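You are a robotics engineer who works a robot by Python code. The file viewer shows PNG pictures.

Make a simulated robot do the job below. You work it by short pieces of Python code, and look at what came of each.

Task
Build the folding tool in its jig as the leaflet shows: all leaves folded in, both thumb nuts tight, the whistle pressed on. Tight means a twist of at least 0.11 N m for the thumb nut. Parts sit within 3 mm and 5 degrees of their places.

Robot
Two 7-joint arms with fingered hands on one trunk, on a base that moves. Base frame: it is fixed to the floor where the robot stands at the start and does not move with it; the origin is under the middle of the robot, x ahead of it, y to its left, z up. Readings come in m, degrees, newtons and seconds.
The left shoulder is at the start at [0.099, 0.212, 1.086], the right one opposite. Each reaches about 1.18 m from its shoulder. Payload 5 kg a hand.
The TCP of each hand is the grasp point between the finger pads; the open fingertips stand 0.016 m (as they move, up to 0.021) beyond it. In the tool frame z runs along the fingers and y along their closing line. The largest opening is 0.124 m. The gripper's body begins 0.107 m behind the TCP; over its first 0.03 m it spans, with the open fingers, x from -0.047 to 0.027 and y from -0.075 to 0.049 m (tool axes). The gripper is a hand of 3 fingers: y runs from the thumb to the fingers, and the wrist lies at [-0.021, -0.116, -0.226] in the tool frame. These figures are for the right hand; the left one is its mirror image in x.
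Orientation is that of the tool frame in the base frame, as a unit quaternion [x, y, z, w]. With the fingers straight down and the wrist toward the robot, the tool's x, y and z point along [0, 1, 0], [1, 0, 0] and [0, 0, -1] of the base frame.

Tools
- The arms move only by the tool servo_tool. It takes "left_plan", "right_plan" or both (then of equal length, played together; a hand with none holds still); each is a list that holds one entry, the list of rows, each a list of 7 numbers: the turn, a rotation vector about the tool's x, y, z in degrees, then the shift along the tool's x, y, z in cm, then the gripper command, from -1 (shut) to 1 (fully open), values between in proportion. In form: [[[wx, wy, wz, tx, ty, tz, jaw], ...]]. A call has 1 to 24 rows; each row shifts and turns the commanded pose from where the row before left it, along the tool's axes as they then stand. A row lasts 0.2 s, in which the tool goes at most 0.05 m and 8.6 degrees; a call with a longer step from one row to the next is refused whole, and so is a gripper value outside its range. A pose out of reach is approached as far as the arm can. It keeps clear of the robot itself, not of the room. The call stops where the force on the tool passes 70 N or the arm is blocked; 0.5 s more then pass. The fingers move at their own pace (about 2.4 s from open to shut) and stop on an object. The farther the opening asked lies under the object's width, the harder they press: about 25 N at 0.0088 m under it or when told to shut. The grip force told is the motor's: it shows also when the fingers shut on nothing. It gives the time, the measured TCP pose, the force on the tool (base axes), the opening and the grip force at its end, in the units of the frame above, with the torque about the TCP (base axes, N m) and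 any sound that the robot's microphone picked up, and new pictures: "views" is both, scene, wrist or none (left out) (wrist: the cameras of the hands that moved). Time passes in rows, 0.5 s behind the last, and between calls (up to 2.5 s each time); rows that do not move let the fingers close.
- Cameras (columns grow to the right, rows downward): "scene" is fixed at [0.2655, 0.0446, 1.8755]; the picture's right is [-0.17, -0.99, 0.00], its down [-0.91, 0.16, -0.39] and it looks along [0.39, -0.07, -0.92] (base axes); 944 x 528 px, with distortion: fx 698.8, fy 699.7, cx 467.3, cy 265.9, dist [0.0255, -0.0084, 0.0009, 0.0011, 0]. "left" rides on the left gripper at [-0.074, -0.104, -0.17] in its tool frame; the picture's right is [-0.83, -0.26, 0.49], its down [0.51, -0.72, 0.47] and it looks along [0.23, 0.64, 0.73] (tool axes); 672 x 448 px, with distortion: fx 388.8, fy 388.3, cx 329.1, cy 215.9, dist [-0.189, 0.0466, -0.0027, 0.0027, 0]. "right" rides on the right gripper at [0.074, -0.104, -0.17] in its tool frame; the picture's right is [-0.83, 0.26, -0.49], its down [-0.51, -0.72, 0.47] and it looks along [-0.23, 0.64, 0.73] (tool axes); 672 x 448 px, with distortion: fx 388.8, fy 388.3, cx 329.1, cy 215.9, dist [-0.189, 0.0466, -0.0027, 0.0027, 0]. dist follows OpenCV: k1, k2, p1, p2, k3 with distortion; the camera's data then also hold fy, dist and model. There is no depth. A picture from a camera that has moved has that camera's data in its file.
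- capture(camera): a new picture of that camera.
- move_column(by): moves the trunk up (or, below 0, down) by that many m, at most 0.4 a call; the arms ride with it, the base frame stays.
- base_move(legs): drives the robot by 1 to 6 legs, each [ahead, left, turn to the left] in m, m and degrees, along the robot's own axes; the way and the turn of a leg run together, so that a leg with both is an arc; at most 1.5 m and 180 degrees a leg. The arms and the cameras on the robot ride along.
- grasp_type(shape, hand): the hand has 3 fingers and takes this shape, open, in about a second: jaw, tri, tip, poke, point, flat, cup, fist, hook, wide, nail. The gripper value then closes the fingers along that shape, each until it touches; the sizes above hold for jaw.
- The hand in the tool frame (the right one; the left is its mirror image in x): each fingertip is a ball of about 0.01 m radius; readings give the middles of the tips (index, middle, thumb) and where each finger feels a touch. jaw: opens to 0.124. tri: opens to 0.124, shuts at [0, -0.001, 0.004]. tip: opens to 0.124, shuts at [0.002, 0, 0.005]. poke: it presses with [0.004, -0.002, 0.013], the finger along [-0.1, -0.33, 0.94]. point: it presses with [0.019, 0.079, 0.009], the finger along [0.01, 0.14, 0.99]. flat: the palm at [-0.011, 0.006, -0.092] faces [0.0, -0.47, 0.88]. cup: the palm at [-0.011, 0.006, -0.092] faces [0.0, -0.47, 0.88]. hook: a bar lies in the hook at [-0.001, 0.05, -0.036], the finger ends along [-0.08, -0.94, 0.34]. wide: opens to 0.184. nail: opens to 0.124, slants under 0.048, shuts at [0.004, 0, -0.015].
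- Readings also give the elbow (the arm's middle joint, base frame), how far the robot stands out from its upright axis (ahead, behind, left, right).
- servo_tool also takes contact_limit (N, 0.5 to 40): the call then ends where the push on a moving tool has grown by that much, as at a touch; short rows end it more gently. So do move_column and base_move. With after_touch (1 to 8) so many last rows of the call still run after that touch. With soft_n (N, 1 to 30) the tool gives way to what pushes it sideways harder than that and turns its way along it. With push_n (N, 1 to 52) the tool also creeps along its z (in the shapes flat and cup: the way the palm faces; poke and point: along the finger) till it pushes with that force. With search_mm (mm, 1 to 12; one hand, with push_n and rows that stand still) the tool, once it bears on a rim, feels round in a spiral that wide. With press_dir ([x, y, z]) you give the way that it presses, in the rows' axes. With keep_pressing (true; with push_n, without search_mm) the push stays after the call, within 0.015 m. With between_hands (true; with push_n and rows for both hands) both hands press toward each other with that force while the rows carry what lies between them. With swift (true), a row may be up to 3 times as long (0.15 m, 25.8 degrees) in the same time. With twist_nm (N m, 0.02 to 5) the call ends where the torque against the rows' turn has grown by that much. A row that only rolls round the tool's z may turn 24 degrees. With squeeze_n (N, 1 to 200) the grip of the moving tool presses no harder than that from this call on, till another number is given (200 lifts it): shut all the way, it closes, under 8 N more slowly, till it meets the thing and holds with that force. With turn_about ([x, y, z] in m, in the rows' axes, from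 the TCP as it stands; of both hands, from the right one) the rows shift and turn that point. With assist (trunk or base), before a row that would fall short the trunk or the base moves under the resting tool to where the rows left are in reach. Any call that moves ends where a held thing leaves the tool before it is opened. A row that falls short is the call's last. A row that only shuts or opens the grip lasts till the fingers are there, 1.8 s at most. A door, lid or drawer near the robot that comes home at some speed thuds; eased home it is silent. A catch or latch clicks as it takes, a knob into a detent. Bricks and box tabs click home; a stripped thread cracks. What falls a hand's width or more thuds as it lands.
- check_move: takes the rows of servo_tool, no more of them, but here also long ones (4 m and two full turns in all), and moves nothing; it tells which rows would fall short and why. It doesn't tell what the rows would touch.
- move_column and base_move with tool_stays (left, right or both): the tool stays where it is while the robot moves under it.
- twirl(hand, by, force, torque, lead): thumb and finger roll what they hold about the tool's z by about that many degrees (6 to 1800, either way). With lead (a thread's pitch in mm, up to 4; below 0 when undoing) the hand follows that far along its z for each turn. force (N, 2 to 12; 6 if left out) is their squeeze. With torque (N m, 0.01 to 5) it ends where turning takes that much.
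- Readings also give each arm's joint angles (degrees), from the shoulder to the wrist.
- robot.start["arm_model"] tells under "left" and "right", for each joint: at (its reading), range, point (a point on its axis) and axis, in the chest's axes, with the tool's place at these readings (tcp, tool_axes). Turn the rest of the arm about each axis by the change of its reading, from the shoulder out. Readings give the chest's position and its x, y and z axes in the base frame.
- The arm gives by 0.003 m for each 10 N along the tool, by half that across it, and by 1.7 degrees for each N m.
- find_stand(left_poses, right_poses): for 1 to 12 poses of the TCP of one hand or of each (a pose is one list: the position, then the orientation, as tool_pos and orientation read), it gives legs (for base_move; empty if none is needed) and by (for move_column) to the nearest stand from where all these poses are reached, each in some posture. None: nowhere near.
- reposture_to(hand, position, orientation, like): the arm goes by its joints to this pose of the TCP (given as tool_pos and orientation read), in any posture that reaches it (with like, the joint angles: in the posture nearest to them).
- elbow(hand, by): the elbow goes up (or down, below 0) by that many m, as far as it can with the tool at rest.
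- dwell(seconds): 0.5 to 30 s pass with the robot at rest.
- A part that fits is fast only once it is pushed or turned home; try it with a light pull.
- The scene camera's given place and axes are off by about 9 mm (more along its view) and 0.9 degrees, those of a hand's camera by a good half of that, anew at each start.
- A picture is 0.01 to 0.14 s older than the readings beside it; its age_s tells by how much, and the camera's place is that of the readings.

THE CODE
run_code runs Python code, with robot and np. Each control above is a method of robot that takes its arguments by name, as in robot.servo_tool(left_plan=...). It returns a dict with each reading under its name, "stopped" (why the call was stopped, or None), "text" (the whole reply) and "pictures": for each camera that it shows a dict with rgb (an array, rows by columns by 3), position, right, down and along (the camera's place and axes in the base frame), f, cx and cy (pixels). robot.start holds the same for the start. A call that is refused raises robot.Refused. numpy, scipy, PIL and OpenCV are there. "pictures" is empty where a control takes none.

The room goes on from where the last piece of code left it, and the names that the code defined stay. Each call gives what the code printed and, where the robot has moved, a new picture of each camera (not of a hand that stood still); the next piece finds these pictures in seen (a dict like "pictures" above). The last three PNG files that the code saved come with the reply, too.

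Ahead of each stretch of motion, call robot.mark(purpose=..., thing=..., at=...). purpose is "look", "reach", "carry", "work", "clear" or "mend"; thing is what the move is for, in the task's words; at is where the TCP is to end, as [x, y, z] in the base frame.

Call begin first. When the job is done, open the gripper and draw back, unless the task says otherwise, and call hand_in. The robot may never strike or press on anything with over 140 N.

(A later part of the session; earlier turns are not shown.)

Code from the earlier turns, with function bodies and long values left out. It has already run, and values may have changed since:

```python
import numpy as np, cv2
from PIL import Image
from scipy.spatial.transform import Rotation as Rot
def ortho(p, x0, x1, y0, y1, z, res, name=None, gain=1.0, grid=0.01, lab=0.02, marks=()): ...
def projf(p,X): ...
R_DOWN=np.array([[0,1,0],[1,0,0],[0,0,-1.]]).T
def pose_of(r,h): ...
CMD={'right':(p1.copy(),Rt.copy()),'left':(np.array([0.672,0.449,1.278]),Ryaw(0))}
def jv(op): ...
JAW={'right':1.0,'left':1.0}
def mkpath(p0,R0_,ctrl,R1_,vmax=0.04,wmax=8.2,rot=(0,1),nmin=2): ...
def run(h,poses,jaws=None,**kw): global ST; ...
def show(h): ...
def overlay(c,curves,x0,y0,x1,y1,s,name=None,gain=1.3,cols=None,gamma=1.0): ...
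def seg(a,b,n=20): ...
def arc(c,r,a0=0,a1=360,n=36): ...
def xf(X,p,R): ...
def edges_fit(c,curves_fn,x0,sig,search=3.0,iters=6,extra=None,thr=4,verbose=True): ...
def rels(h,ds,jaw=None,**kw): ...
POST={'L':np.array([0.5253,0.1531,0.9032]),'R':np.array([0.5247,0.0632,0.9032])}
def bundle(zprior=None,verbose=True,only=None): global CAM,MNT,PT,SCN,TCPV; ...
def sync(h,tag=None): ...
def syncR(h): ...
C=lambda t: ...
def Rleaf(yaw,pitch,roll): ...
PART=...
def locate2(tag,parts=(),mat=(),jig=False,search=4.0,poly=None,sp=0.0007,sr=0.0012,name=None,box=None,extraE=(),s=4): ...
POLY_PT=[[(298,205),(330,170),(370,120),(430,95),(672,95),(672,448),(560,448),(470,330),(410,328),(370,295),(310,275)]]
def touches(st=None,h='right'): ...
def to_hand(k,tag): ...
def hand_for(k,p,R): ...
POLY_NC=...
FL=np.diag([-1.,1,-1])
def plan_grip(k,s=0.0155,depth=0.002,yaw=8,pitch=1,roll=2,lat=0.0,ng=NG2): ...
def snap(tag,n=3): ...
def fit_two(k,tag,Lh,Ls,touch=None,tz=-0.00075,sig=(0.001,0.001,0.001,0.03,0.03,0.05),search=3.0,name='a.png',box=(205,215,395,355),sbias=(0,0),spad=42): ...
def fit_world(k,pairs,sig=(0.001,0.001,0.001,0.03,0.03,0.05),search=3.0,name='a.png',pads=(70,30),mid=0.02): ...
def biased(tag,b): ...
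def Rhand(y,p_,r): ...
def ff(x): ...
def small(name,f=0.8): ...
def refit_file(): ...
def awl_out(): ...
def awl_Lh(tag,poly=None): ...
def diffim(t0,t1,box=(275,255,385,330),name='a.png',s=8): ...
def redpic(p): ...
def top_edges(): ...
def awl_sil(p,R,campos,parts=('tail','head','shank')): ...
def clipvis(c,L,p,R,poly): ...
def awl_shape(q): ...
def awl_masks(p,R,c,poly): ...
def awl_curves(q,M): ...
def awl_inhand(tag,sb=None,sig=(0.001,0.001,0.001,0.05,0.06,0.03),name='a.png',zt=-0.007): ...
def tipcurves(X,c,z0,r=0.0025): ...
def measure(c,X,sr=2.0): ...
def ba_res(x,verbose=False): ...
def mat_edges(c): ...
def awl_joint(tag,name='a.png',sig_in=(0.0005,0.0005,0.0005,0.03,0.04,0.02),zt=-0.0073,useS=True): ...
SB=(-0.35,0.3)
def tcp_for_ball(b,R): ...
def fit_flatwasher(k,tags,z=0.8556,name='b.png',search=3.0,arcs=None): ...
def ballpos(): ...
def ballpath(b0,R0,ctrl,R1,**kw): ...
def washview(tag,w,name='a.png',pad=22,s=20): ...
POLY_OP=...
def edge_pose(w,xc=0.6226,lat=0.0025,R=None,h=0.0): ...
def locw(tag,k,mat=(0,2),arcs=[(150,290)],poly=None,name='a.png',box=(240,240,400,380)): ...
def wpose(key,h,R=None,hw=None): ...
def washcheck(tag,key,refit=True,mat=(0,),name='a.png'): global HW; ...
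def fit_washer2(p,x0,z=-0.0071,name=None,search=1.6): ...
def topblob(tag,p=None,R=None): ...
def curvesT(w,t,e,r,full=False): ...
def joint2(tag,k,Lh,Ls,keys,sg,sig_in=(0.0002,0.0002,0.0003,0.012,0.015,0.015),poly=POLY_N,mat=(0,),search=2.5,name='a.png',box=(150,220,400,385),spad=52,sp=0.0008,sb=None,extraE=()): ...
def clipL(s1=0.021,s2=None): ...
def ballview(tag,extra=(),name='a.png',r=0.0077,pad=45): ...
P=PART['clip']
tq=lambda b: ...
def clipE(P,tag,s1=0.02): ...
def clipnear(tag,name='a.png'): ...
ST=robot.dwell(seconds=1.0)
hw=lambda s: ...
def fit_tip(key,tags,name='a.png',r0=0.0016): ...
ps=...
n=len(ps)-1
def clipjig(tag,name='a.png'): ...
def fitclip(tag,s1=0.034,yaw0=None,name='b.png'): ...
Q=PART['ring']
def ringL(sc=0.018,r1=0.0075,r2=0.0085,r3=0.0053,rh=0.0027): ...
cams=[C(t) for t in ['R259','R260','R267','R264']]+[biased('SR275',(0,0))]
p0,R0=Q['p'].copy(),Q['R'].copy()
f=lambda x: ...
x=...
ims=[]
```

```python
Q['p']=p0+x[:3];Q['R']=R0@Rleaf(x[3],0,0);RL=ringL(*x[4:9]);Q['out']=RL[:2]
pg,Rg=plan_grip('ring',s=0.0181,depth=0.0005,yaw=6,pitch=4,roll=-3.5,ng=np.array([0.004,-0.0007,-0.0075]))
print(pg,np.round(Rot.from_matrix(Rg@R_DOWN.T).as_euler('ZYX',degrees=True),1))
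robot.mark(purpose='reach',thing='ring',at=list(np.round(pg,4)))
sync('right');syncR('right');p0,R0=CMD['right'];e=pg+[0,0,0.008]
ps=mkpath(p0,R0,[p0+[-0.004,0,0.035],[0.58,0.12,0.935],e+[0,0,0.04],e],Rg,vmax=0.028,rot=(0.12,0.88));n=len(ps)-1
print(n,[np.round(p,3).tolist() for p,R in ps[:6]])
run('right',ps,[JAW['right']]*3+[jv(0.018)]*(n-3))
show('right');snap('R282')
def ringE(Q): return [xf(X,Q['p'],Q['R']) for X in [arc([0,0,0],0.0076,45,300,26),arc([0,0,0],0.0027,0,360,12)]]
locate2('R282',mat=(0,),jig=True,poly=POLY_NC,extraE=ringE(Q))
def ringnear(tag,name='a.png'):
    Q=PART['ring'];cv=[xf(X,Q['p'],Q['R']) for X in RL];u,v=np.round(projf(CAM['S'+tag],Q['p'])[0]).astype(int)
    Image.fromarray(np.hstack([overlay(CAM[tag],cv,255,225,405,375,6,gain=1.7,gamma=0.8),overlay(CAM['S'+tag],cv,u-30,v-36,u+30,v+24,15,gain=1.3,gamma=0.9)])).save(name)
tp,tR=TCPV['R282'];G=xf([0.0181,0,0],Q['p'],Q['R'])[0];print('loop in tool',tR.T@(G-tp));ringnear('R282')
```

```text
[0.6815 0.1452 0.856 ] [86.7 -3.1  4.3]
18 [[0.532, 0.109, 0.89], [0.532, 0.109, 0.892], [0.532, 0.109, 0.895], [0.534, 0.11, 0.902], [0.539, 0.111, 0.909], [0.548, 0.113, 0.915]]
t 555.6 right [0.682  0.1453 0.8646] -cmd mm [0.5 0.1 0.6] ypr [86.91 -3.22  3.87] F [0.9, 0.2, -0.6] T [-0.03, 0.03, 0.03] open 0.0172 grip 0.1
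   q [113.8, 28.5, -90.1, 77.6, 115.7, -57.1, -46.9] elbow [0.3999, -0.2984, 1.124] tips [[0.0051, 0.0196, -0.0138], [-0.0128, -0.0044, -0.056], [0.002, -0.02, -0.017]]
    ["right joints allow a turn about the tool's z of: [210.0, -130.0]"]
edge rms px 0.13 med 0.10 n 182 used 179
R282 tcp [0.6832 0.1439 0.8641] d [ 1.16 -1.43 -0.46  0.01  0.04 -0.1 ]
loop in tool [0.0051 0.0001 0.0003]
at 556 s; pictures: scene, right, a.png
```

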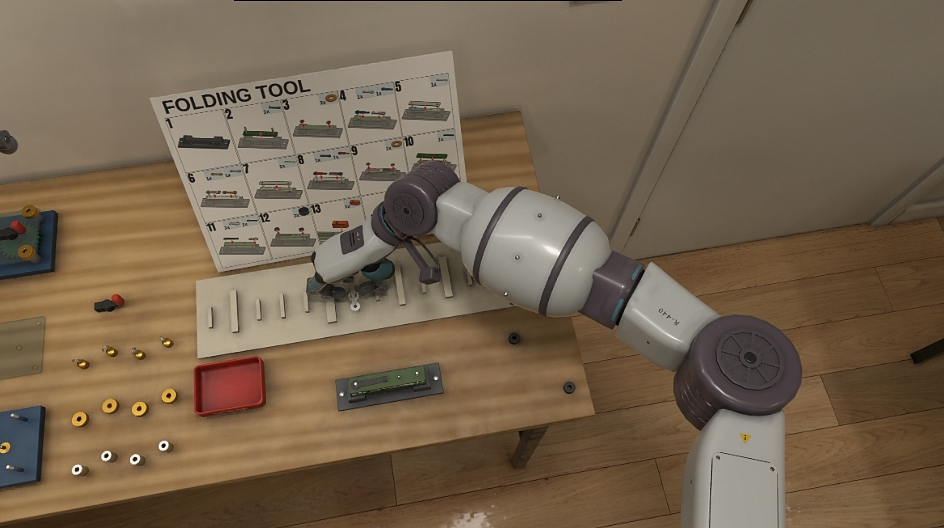

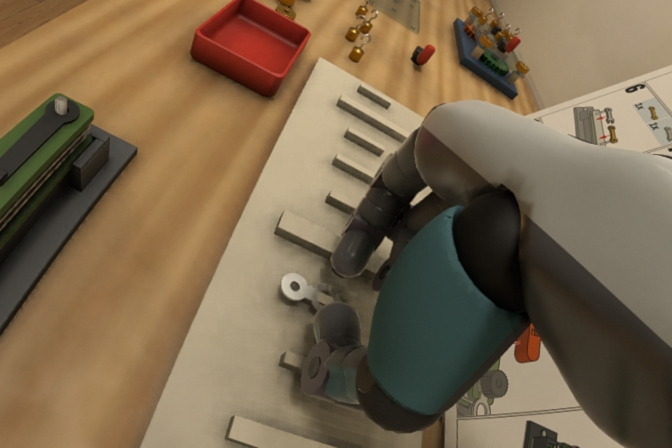

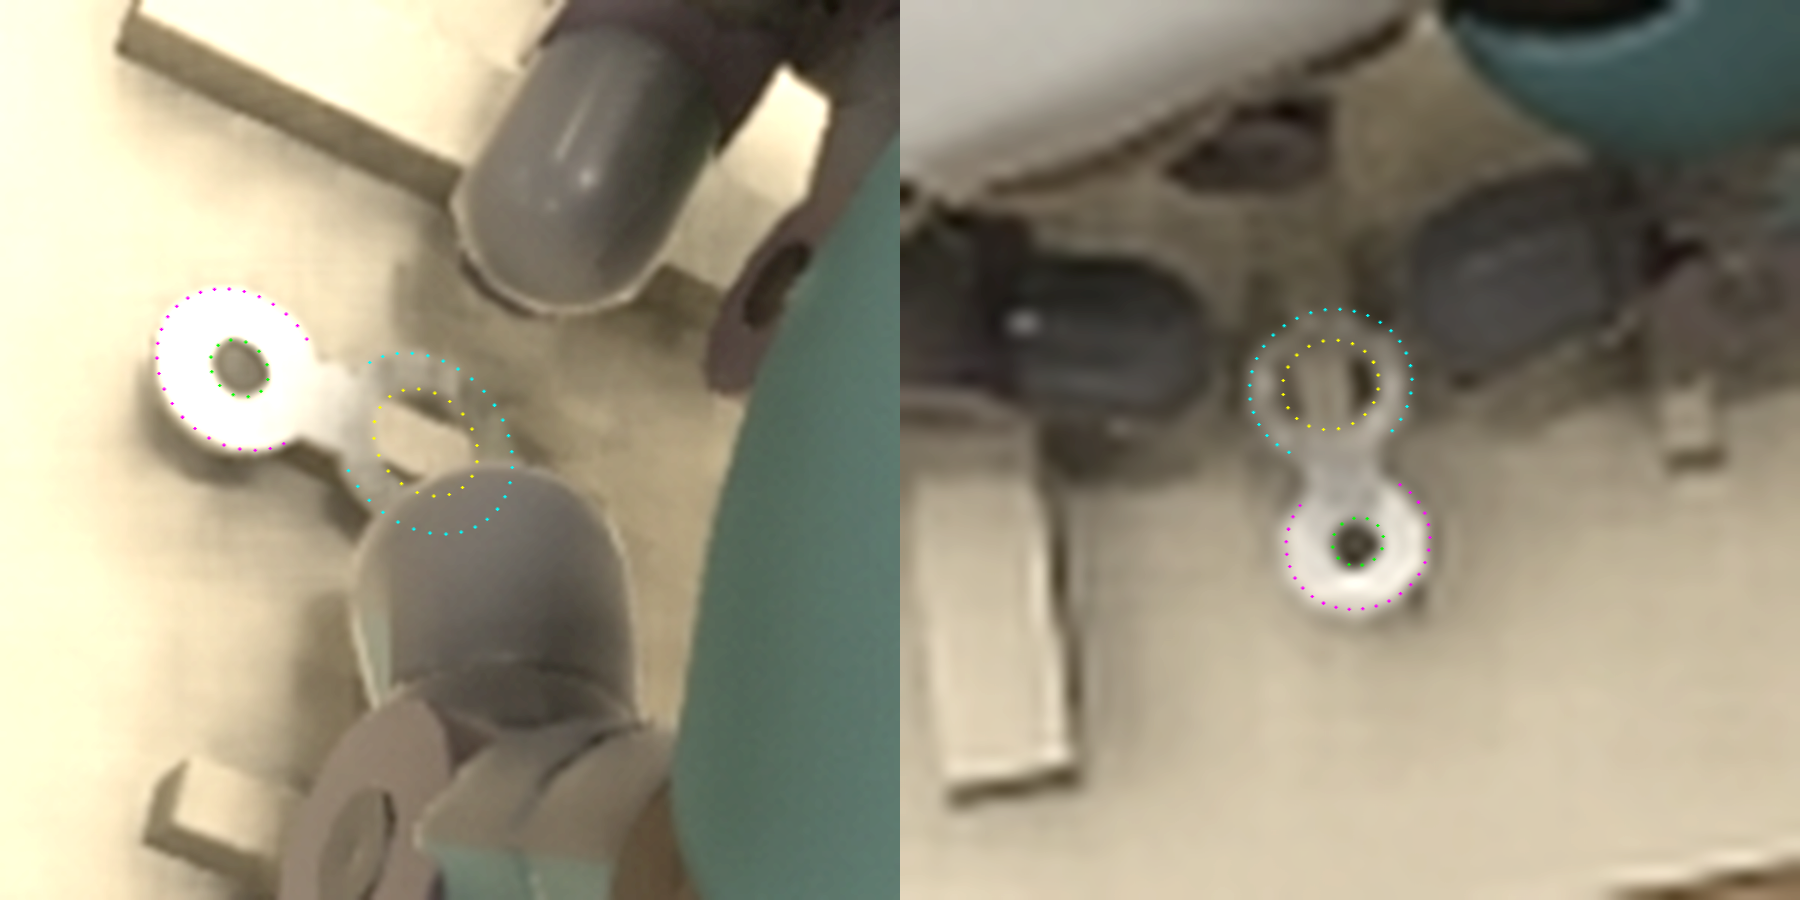

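```python
tgt=G-tR@np.array([0.0040,-0.0007,-0.0079]);D=tgt-tp;print(D)
sync('right');syncR('right')
rels('right',[D*[f**0.5,f**0.5,f] for f in (0.25,0.55,0.8,0.95,1.0)],contact_limit=2.0,squeeze_n=6)
show('right');snap('R283');print(touches())
locate2('R283',mat=(0,),jig=True,poly=POLY_NC,extraE=ringE(Q))
tp,tR=TCPV['R283'];print('loop in tool',tR.T@(G-tp));ringnear('R283')
P=PART['clip'];Pp=P['p'].copy()
def cl(c):
    d=c['position']-P['p'];a=np.degrees(np.arctan2(d[1],d[0]))+90
    out=[]
    for a0 in range(50,310,20):
        near=np.cos(np.radians(a0+10-a))>0
        out.append(arc([0,0,-0.001*near],0.0074,a0,a0+20,4))
    return out
fit_world('clip',[(t,cl(CAM[t])+([seg([0.010,hw(0.01),-0.001],[0.036,hw(0.036),-0.001],12),seg([0.009,-hw(0.009),0],[0.036,-hw(0.036),0],12)] if t=='R282' else [seg([0.010,hw(0.01),0],[0.034,hw(0.034),0],12),seg([0.009,-hw(0.009),-0.001],[0.032,-hw(0.034),-0.001],12)])) for t in ['R281','R282']]+[(biased('SR283',SB),clipL(0.038)[:3])],sig=(0.001,0.001,0.001,0.1,0.03,0.03),search=2,pads=(45,22),mid=0.008,name='b.png');small('b.png')
```

```text
[-0.0016  0.0013 -0.008 ]
t 556.8 right [0.6818 0.1469 0.8561] -cmd mm [ 1.4  0.3 -0.5] ypr [86.79 -3.21  3.99] F [-0.5, 0.3, -1.0] T [0.03, -0.01, 0.03] open 0.0172 grip 0.0
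   q [113.1, 28.3, -90.1, 77.6, 115.2, -56.6, -46.9] elbow [0.4027, -0.295, 1.1164] tips [[0.0051, 0.0196, -0.0138], [-0.0128, -0.0044, -0.056], [0.002, -0.02, -0.017]]
    ["right joints allow a turn about the tool's z of: [210.0, -130.0]"]
[None, None, None]
edge rms px 0.16 med 0.10 n 183 used 183
R283 tcp [0.6817 0.146  0.8553] d [-0.11 -0.92 -0.84  0.   -0.01 -0.  ]
loop in tool [ 0.0042 -0.0014 -0.0088]
edge rms px 0.26 med 0.15 n 202 used 165
clip [0.5264 0.1532 0.8953] ypr [-89.58   1.25  -1.95]
at 557 s; pictures: scene, right, a.png, b.png
```

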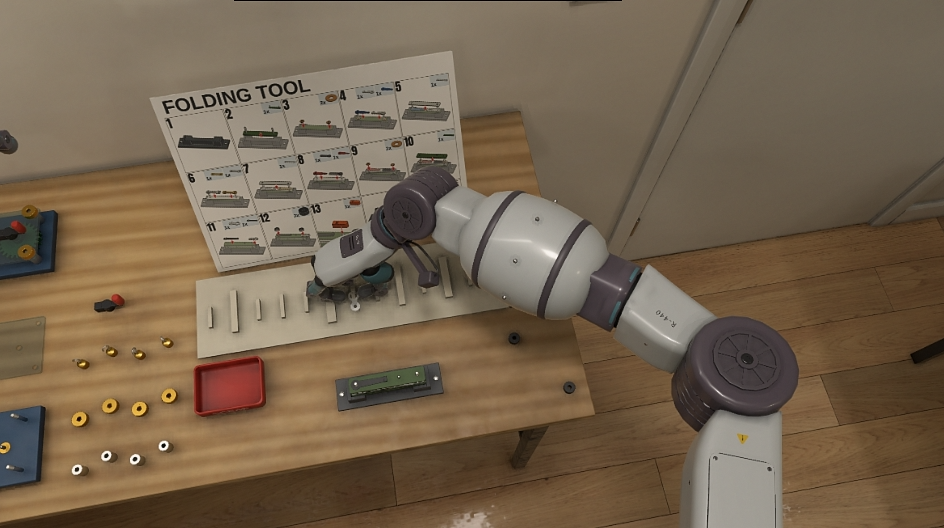

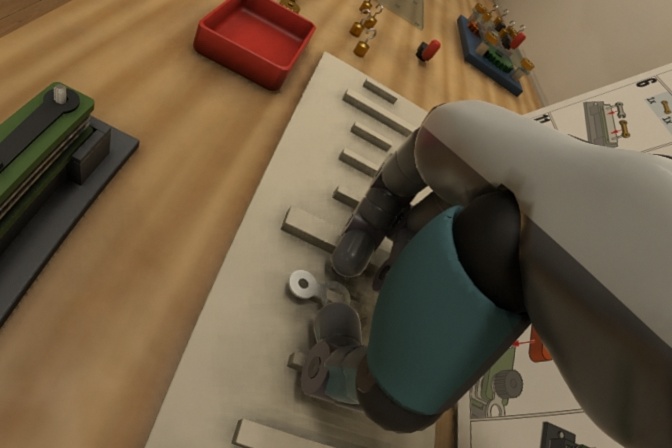

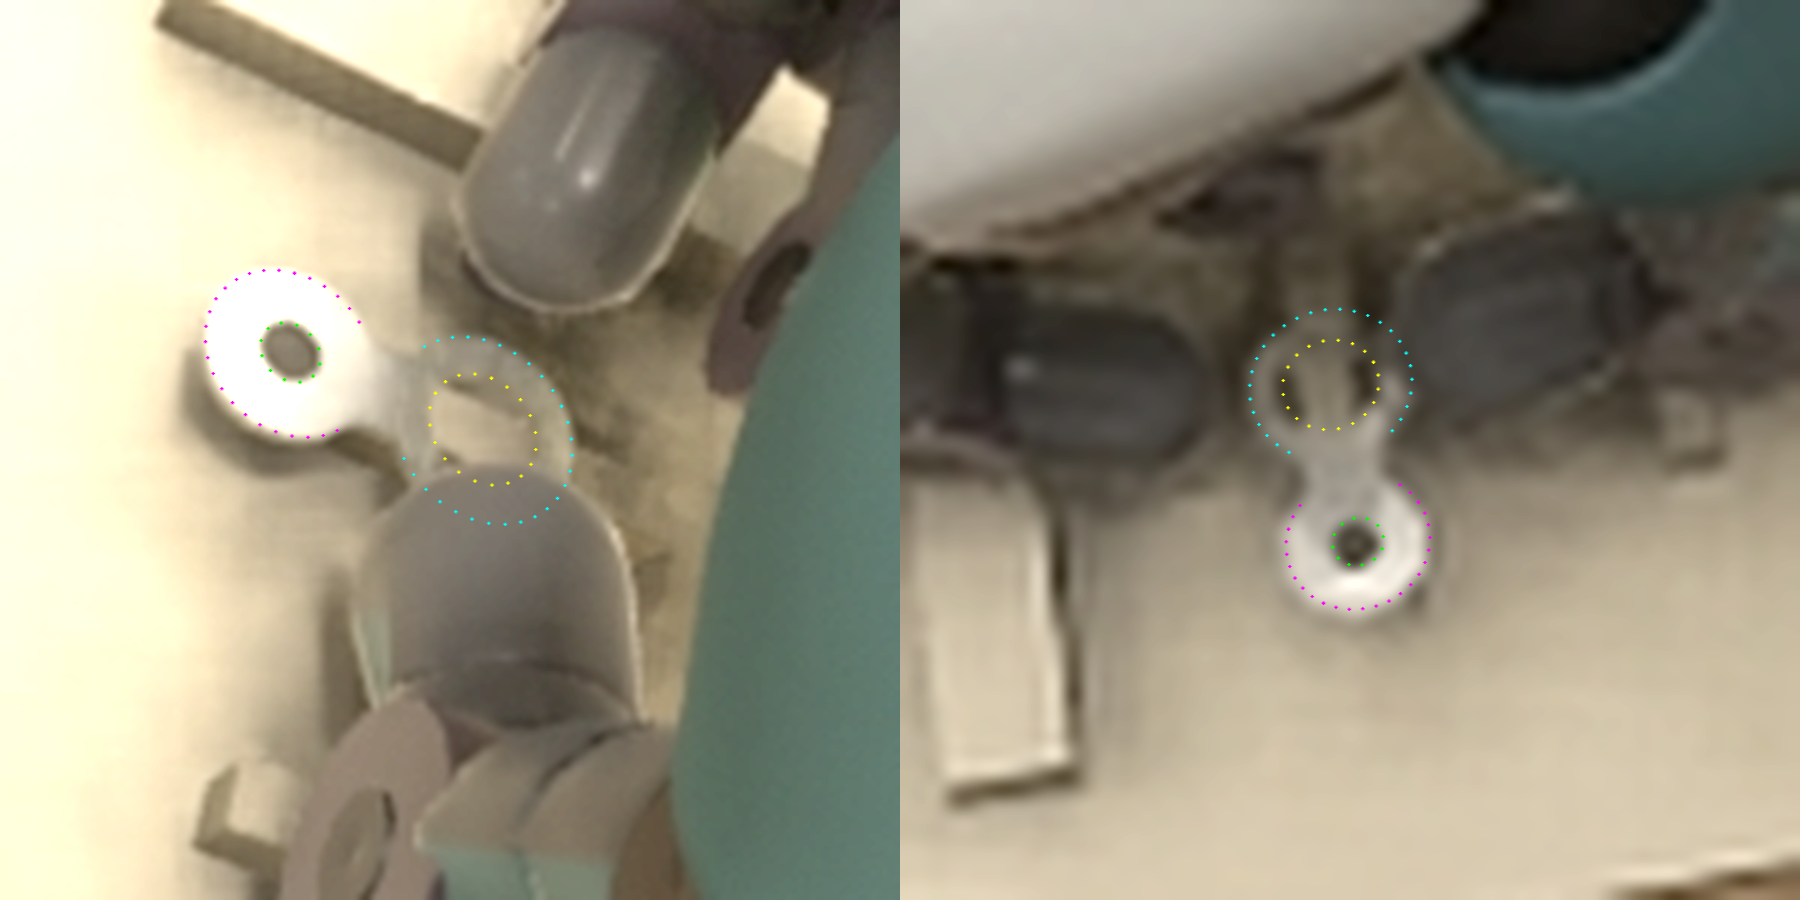

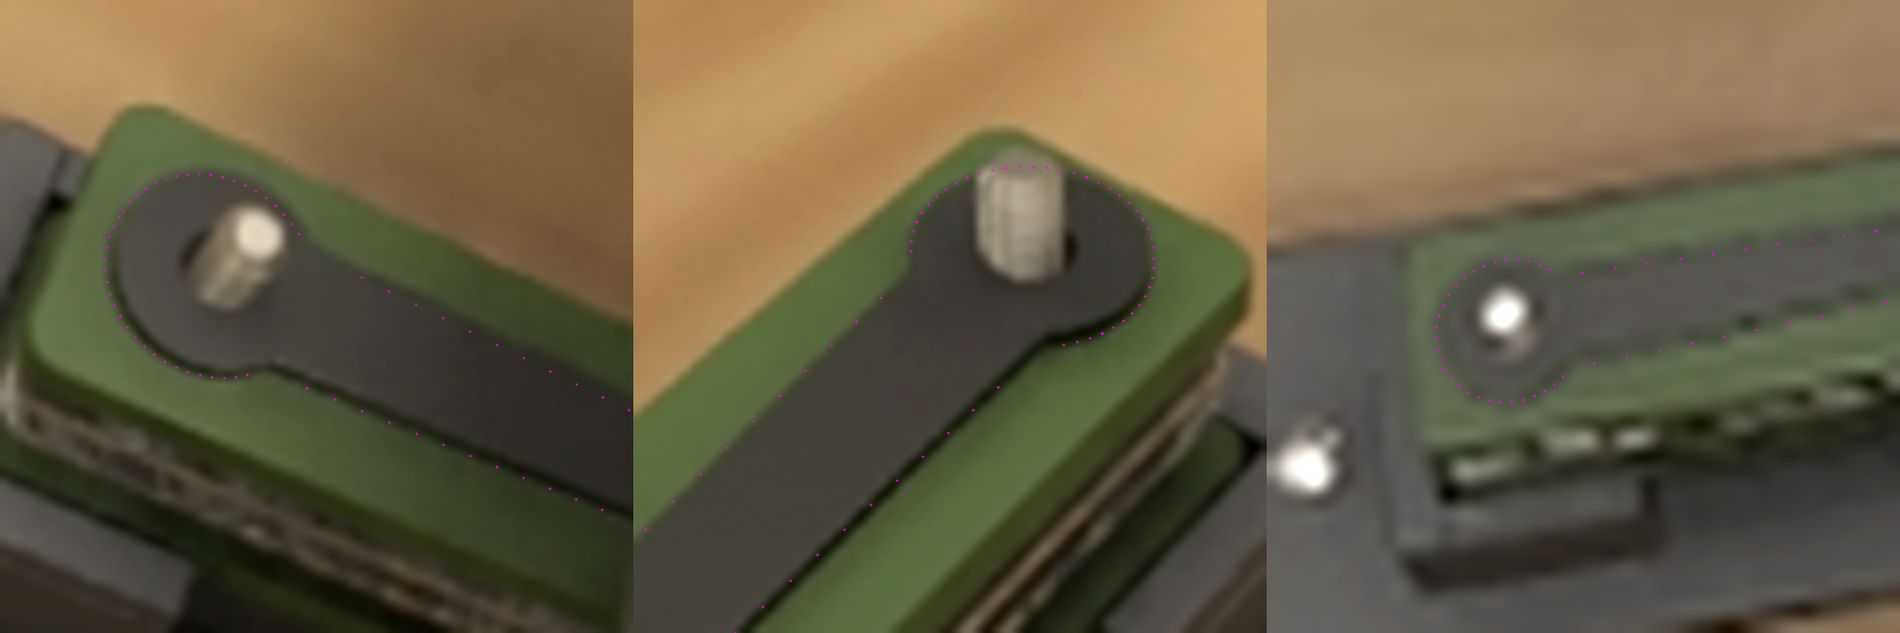

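```python
sync('right')
d=(0.0,-0.0005,0.0005)
rels('right',[d,d,d,d],[JAW['right'],-1,-1,-1],squeeze_n=6)
show('right');snap('R284');print(touches())
locate2('R284',mat=(0,),jig=True,poly=POLY_NC)
tp,tR=TCPV['R284'];print('loop in tool',tR.T@(G-tp));ringnear('R284')
```

```text
t 558.3 right [0.6819 0.1453 0.8569] -cmd mm [ 0.1 -1.1  0.3] ypr [86.79 -3.21  3.99] F [-0.6, 0.0, 0.9] T [0.01, 0.03, 0.01] open 0.0089 grip 2.6
   q [113.2, 28.4, -90.1, 77.7, 115.2, -56.7, -46.9] elbow [0.3961, -0.2933, 1.1172] tips [[0.0055, 0.0129, -0.0145], [-0.0135, -0.0053, -0.0627], [0.0026, -0.0155, -0.0169]]
    ['left_mean force: [0.21, -0.16, 0.15]', 'right_mean force: [0.05, -0.24, 0.17]', 'right_touch: [[0.0033, 0.0073, -0.0066], -, [0.0047, -0.0094, -0.008]]', "right joints allow a turn about the tool's z of: [210.0, -130.0]"]
[array([ 0.0033,  0.0073, -0.0066]), None, array([ 0.0047, -0.0094, -0.008 ])]
edge rms px 0.15 med 0.09 n 144 used 144
R284 tcp [0.6815 0.1451 0.8564] d [-0.41 -0.25 -0.46 -0.01 -0.02 -0.02]
loop in tool [ 0.0039 -0.0005 -0.0076]
at 558 s; pictures: scene, right, a.png
```

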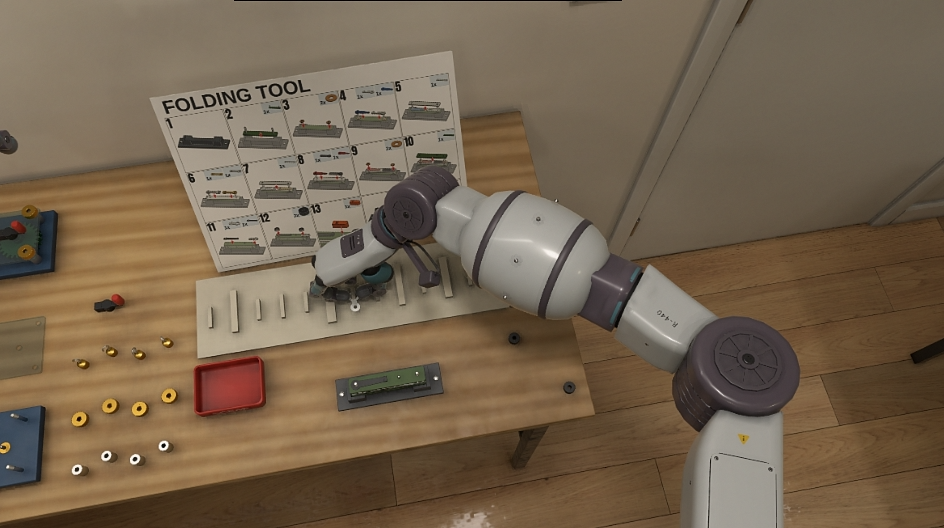

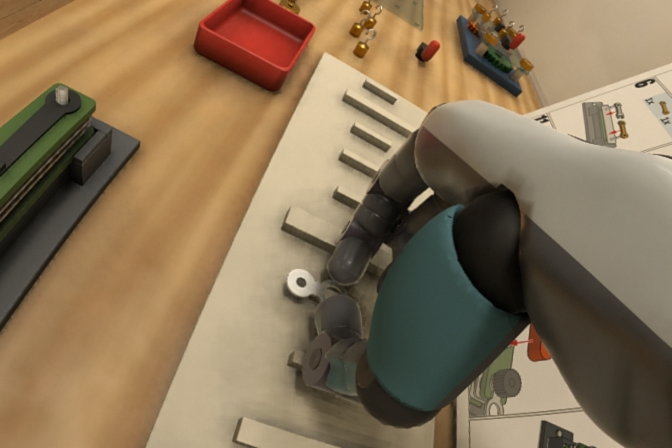

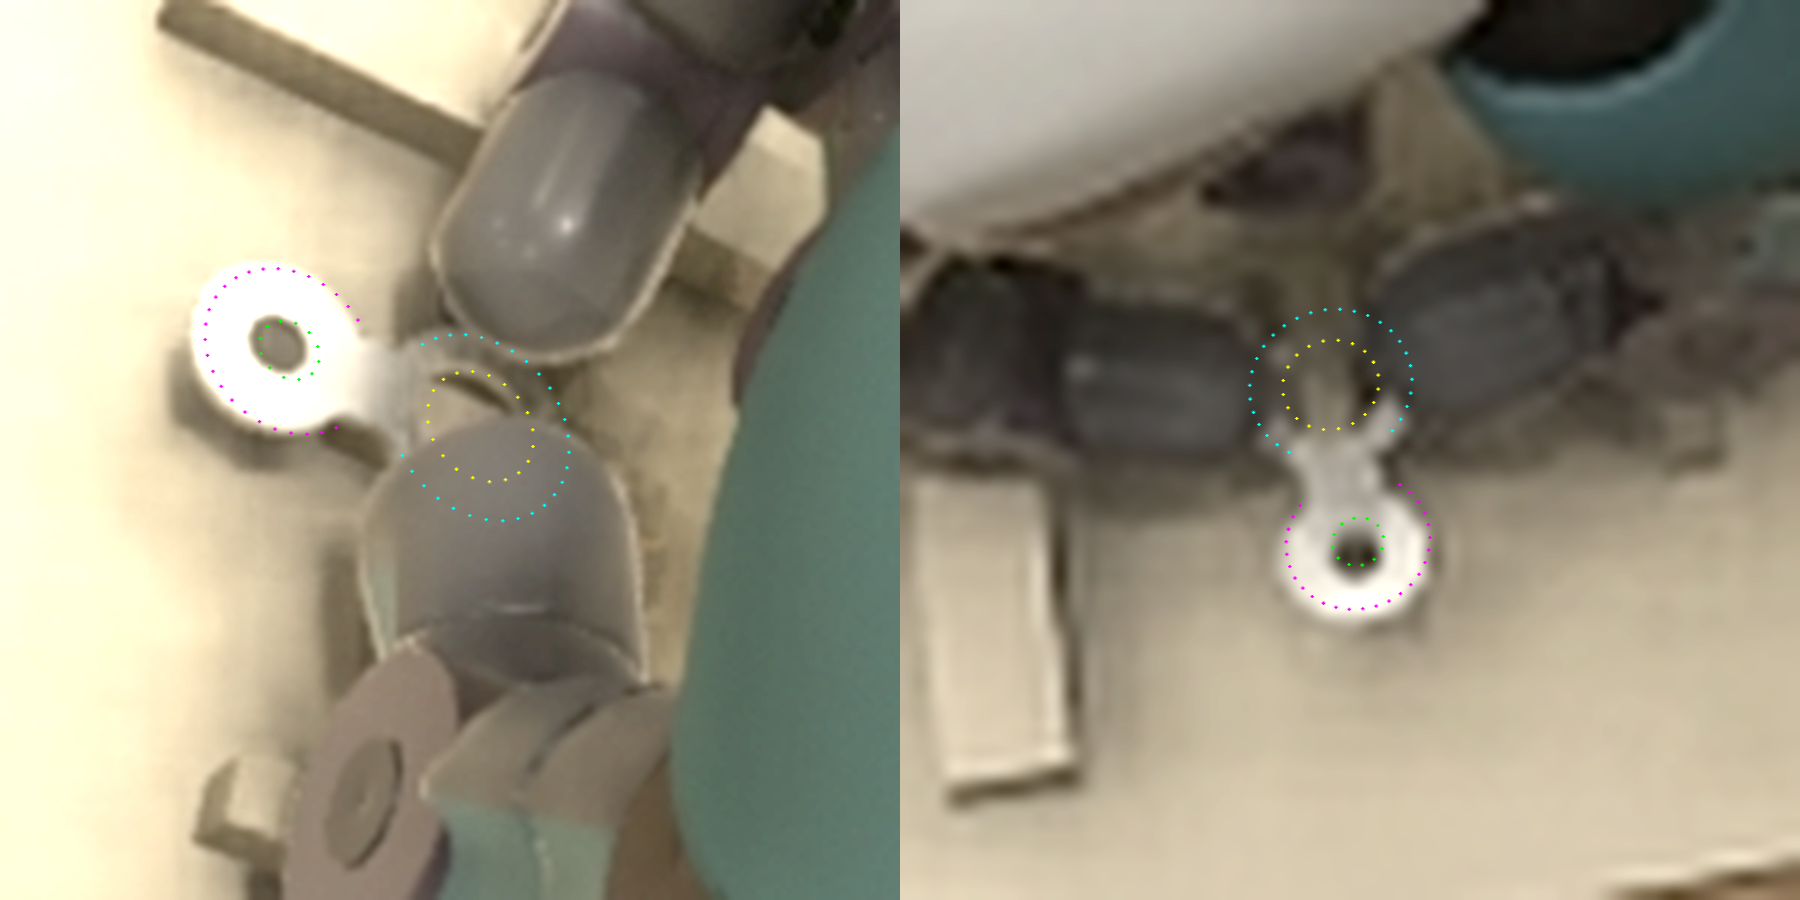

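```python
RTr=Rleaf(np.radians(-89.3),0,0)
robot.mark(purpose='carry',thing='ring',at=[0.526,0.040,0.886])
rels('right',[(0,0,0),(0,0,0.0012),(0,0,0.0035),(0,0,0.006),(0,0,0.008)])
snap('R285');print(touches(),ST['right_opening'],ST['right_gripper_force'])
ST=robot.dwell(seconds=1.0);snap('R286');show('right')
diffim('R285','R286',box=(275,255,375,325),s=7,name='b.png')
to_hand('ring','R284');Q['tp']=Q['tp']+[0.0008,0,0]
locate2('R286',mat=(0,),jig=True,poly=POLY_NC)
LhR=[arc([0,0,0],0.0076,45,150,12),arc([0,0,-0.0003],0.0076,150,310,16),arc([0,0,-0.0002],0.0027,0,360,14),arc([0.0181,0,0],0.0051,100,170,6)]
LsR=[arc([0,0,0],0.0078,45,315,24),arc([0,0,0],0.0026,0,360,10)]
fit_two('ring','R286',LhR,LsR,touch=None,sig=(0.001,0.001,0.001,0.04,0.05,0.05),search=2.5,box=(270,240,390,350),spad=22,sbias=(0,0.2))
print('loop',xf([0.0181,0,0],Q['tp'],Q['tR'])*1000)
```

```text
[array([ 0.0035,  0.006 , -0.007 ]), None, array([ 0.0057, -0.01  , -0.0089])] 0.0086 3.2
t 560.6 right [0.6816 0.1456 0.8643] -cmd mm [-0.2 -0.8 -0.3] ypr [86.79 -3.21  3.99] F [0.4, 0.4, 0.8] T [0.01, 0.02, 0.0] open 0.0085 grip 2.6
   q [113.6, 28.5, -89.8, 78.1, 115.1, -57.1, -46.3] elbow [0.4001, -0.2979, 1.1225] tips [[0.0055, 0.0129, -0.0145], [-0.013, -0.0049, -0.0632], [0.003, -0.0146, -0.0169]]
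    ['left_mean force: [0.14, 0.25, 0.03]', 'right_mean force: [0.13, -0.26, -0.05]', 'right_touch: [[0.0032, 0.006, -0.0074], -, [0.0078, -0.0083, -0.0081]]']
edge rms px 0.12 med 0.08 n 144 used 141
R286 tcp [0.681  0.1453 0.8647] d [-0.56 -0.32  0.35 -0.   -0.01 -0.02]
edge rms px 0.18 med 0.13 n 82 used 82
ring hole in tool [ 0.0226 -0.003  -0.0066] ypr [ 4.92 -2.7  -6.44]
loop [[ 4.6289 -1.447  -7.4648]]
at 561 s; pictures: scene, right, b.png, a.png
```

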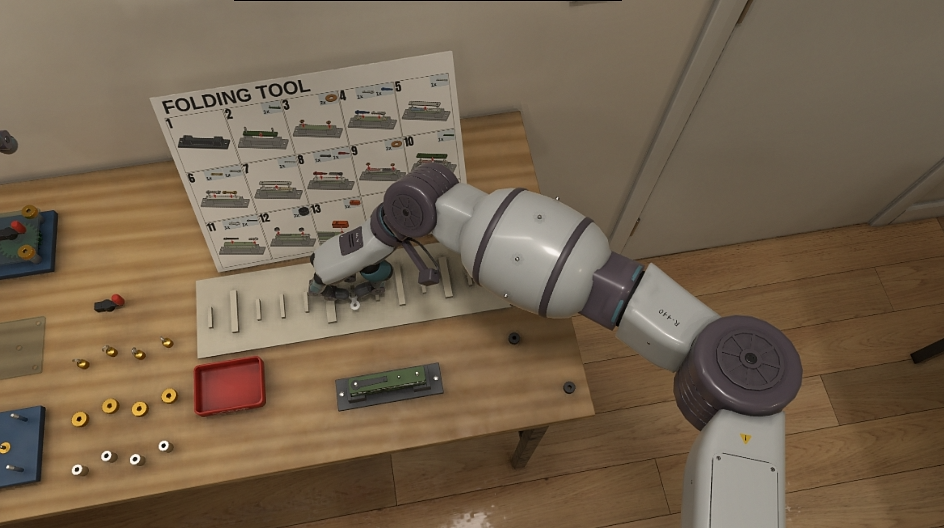

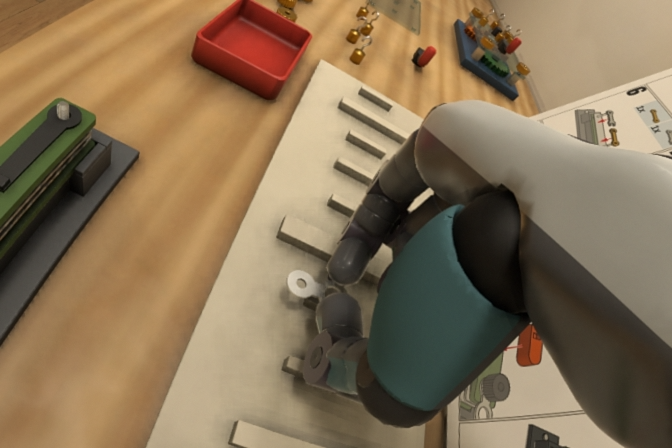

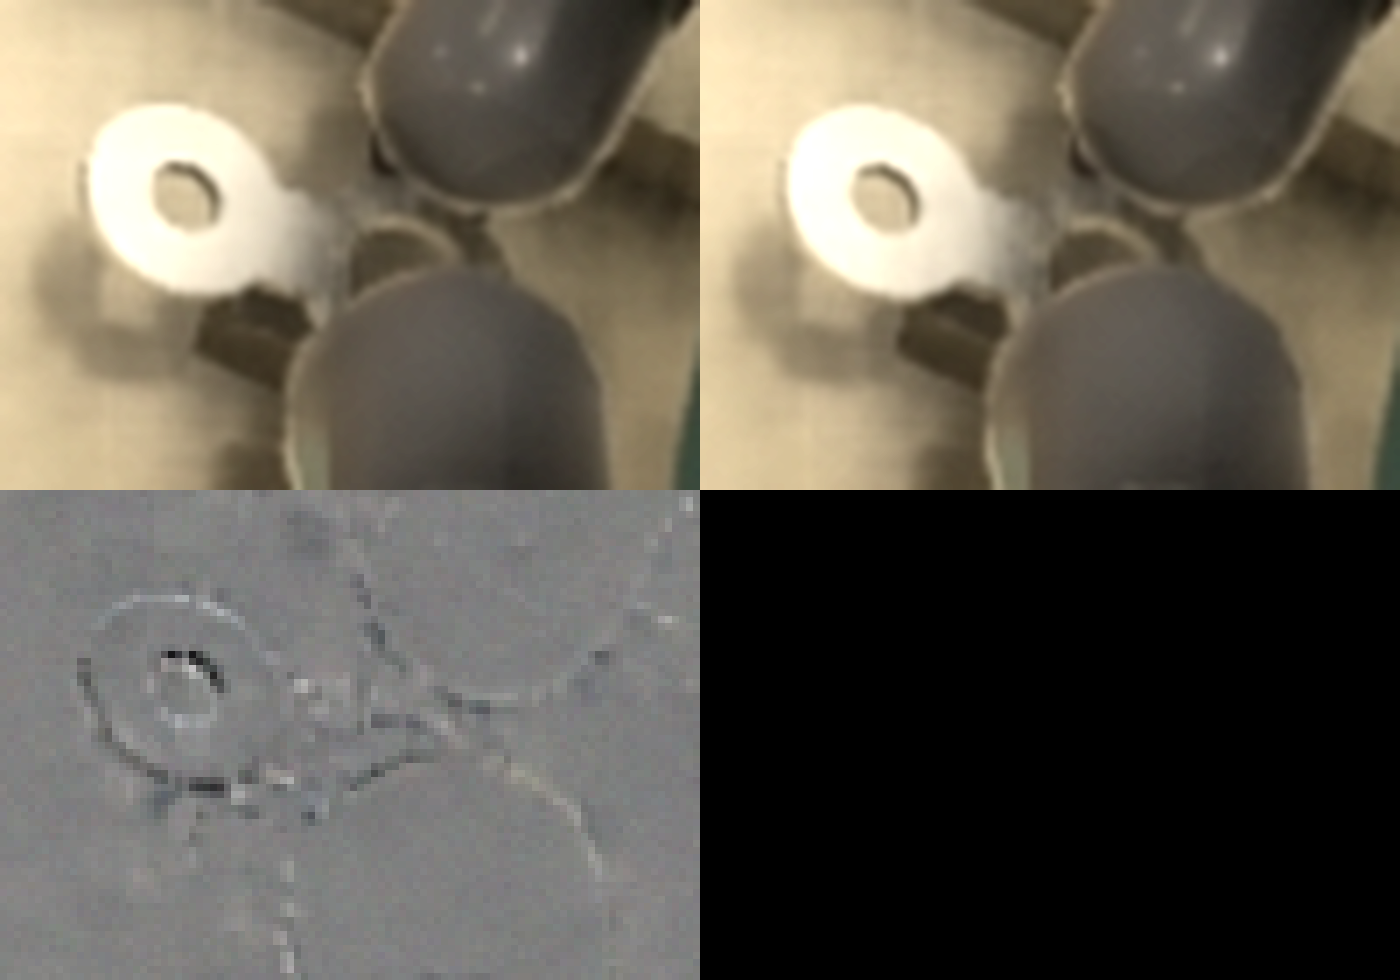

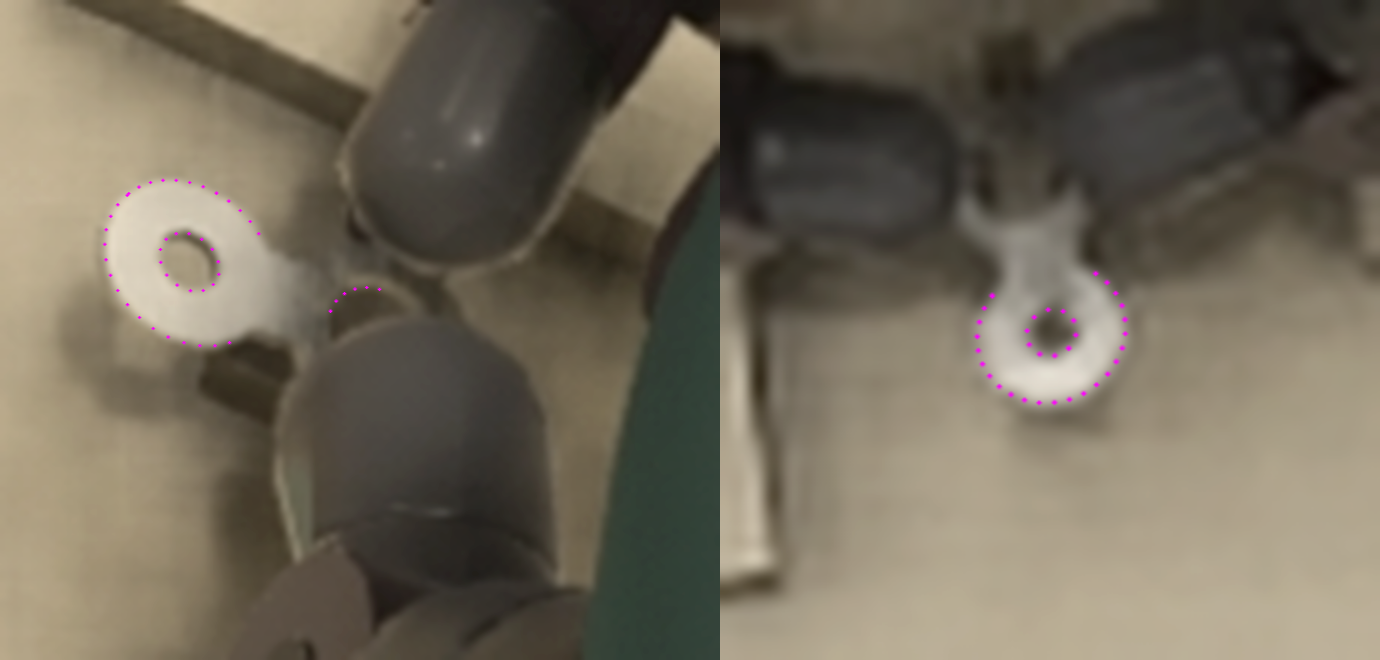

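```python
ST=robot.dwell(seconds=0.5);snap('R287');show('right')
diffim('R286','R287',box=(275,255,375,325),s=7,name='b.png')
```

```text
t 561.1 right [0.6816 0.1456 0.8643] -cmd mm [-0.2 -0.8 -0.3] ypr [86.79 -3.21  3.99] F [-0.4, -0.3, 0.1] T [0.01, -0.04, 0.0] open 0.0085 grip 3.1
   q [113.6, 28.5, -89.8, 78.1, 115.1, -57.1, -46.3] elbow [0.4001, -0.2979, 1.1225] tips [[0.0055, 0.0129, -0.0145], [-0.013, -0.0049, -0.0632], [0.003, -0.0146, -0.0169]]
    ['left_mean force: [0.37, 0.12, 0.3]', 'right_mean force: [-0.09, -0.05, 0.06]', 'right_touch: [[0.0025, 0.006, -0.0073], -, [0.0075, -0.0093, -0.0075]]']
at 561 s; pictures: scene, b.png
```

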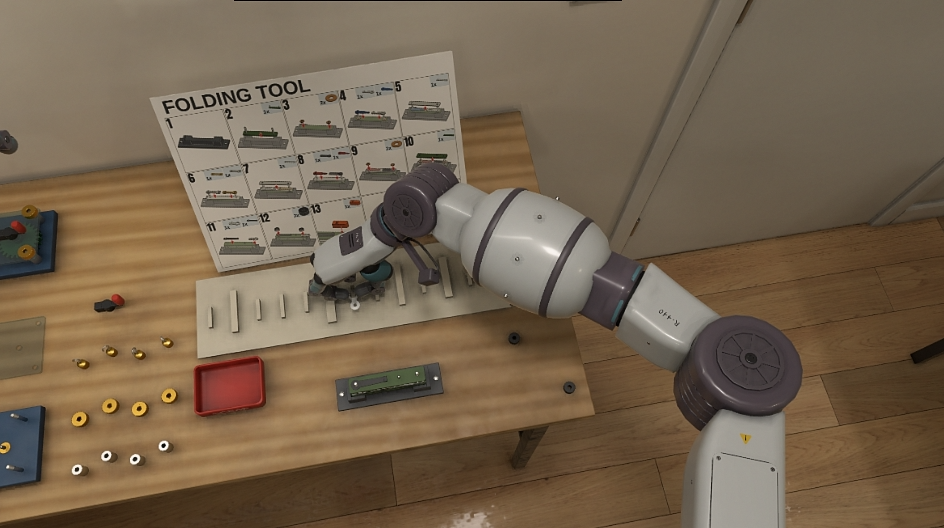

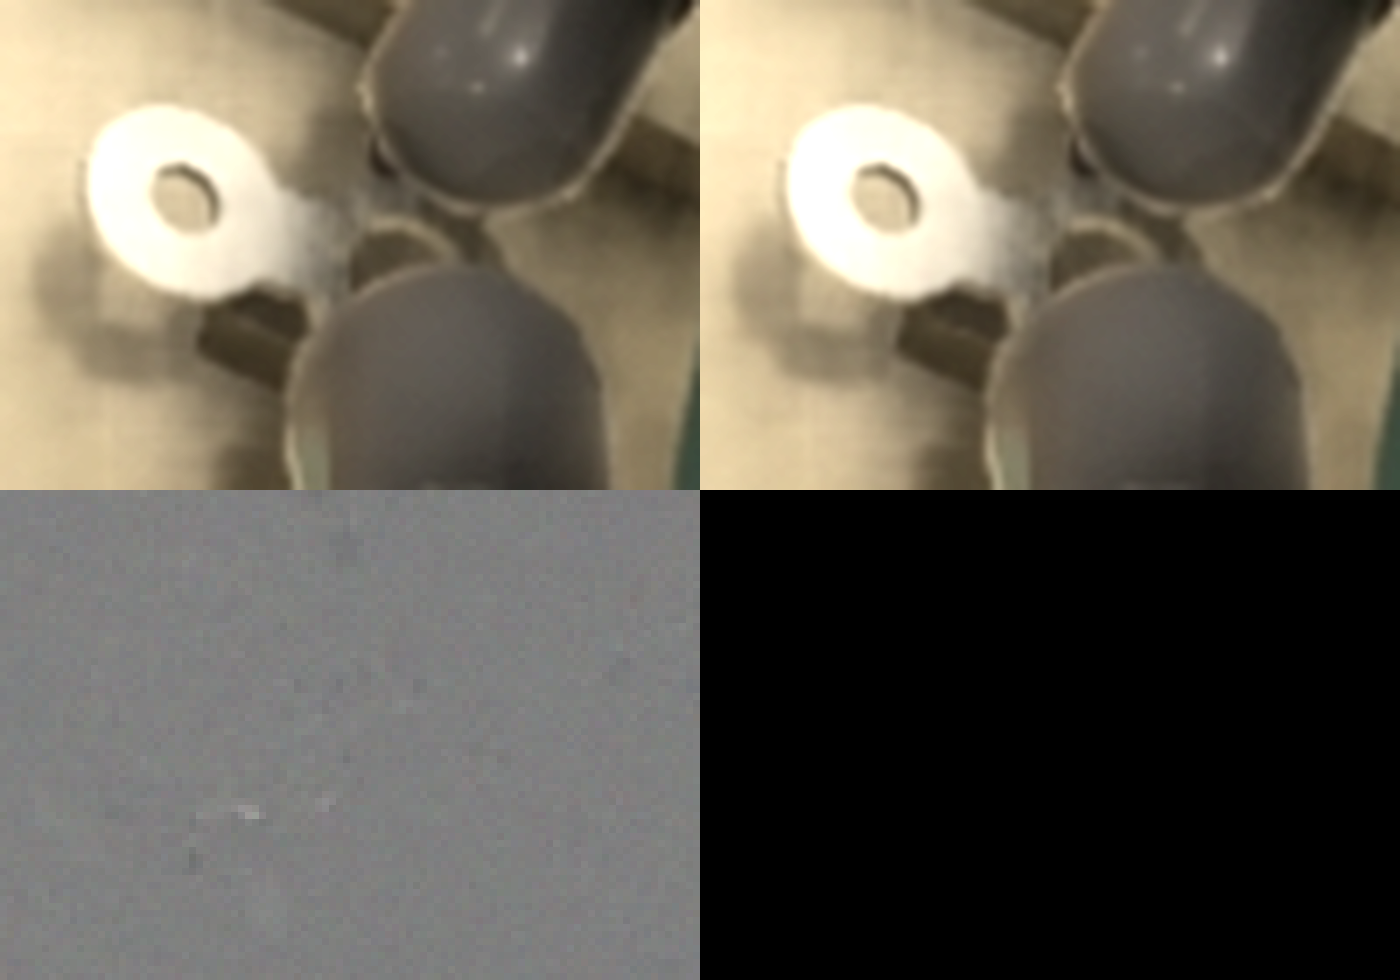

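```python
Q['tR']=FL@Rleaf(*np.radians([4.9,2.9,-5.2]))
pe,Re=hand_for('ring',POST['R']+[0,0,0.001+0.006],RTr);print(pe,np.round(Rot.from_matrix(Re@R_DOWN.T).as_euler('ZYX',degrees=True),1))
sync('right');syncR('right');p0,R0=CMD['right']
ps=mkpath(p0,R0,[p0+[0,0,0.04],[0.60,0.075,0.925],pe+[0,0,0.02],pe],Re,vmax=0.019,wmax=7.0,rot=(0.1,0.9));print(len(ps))
robot.mark(purpose='carry',thing='ring',at=list(np.round(hand_for('ring',[0.5267,0.0622,0.894],RTr)[0],4)))
run('right',ps)
show('right');snap('R288');print(touches())
diffim('R287','R288',box=(275,255,375,325),s=7,name='b.png')
LhR2=LhR[:3]
d=joint2('R288','ring',LhR2,None,['R'],(0.0181,0,0),poly=POLY_NC,box=(180,215,380,385),spad=40)
```

```text
[0.5287 0.0398 0.902 ] [-4.2 -4.9  3.3]
21
t 565.4 right [0.5282 0.0402 0.9018] -cmd mm [-0.5  0.4 -0.2] ypr [-4.11 -4.84  3.18] F [0.2, -0.4, 0.4] T [0.0, -0.01, -0.02] open 0.0058 grip 3.0
   q [123.3, 45.4, -102.7, 131.2, 41.4, -80.7, 98.4] elbow [0.3233, -0.4156, 1.1892] tips [[0.0056, 0.0119, -0.0144], [-0.0124, -0.0034, -0.0652], [0.0017, -0.0148, -0.017]]
    ['right_touch: [[0.0031, 0.006, -0.0071], -, [0.0073, -0.0091, -0.0076]]', "right joints allow a turn about the tool's z of: [80.0, -250.0]"]
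[array([ 0.0031,  0.006 , -0.0071]), None, array([ 0.0073, -0.0091, -0.0076])]
edge rms px 0.12 med 0.07 n 188 used 184
R288 tcp [0.5276 0.0394 0.9015] d [-0.58 -0.82 -0.33  0.06  0.02 -0.08]
edge rms px 0.13 med 0.08 n 230 used 226
tcp [0.5276 0.0394 0.9015] -read [-0.58 -0.83 -0.33] in hand [ 0.0223 -0.003  -0.007 ] [ 4.94 -2.52 -4.88] slip [-0.33  0.02 -0.24]
part [0.5256 0.0615 0.9094] [-89.22   0.3    0.18]
R post - hole bottom mm [ 1.13  0.73 -5.82]
at 565 s; pictures: scene, right, b.png, a.png
```

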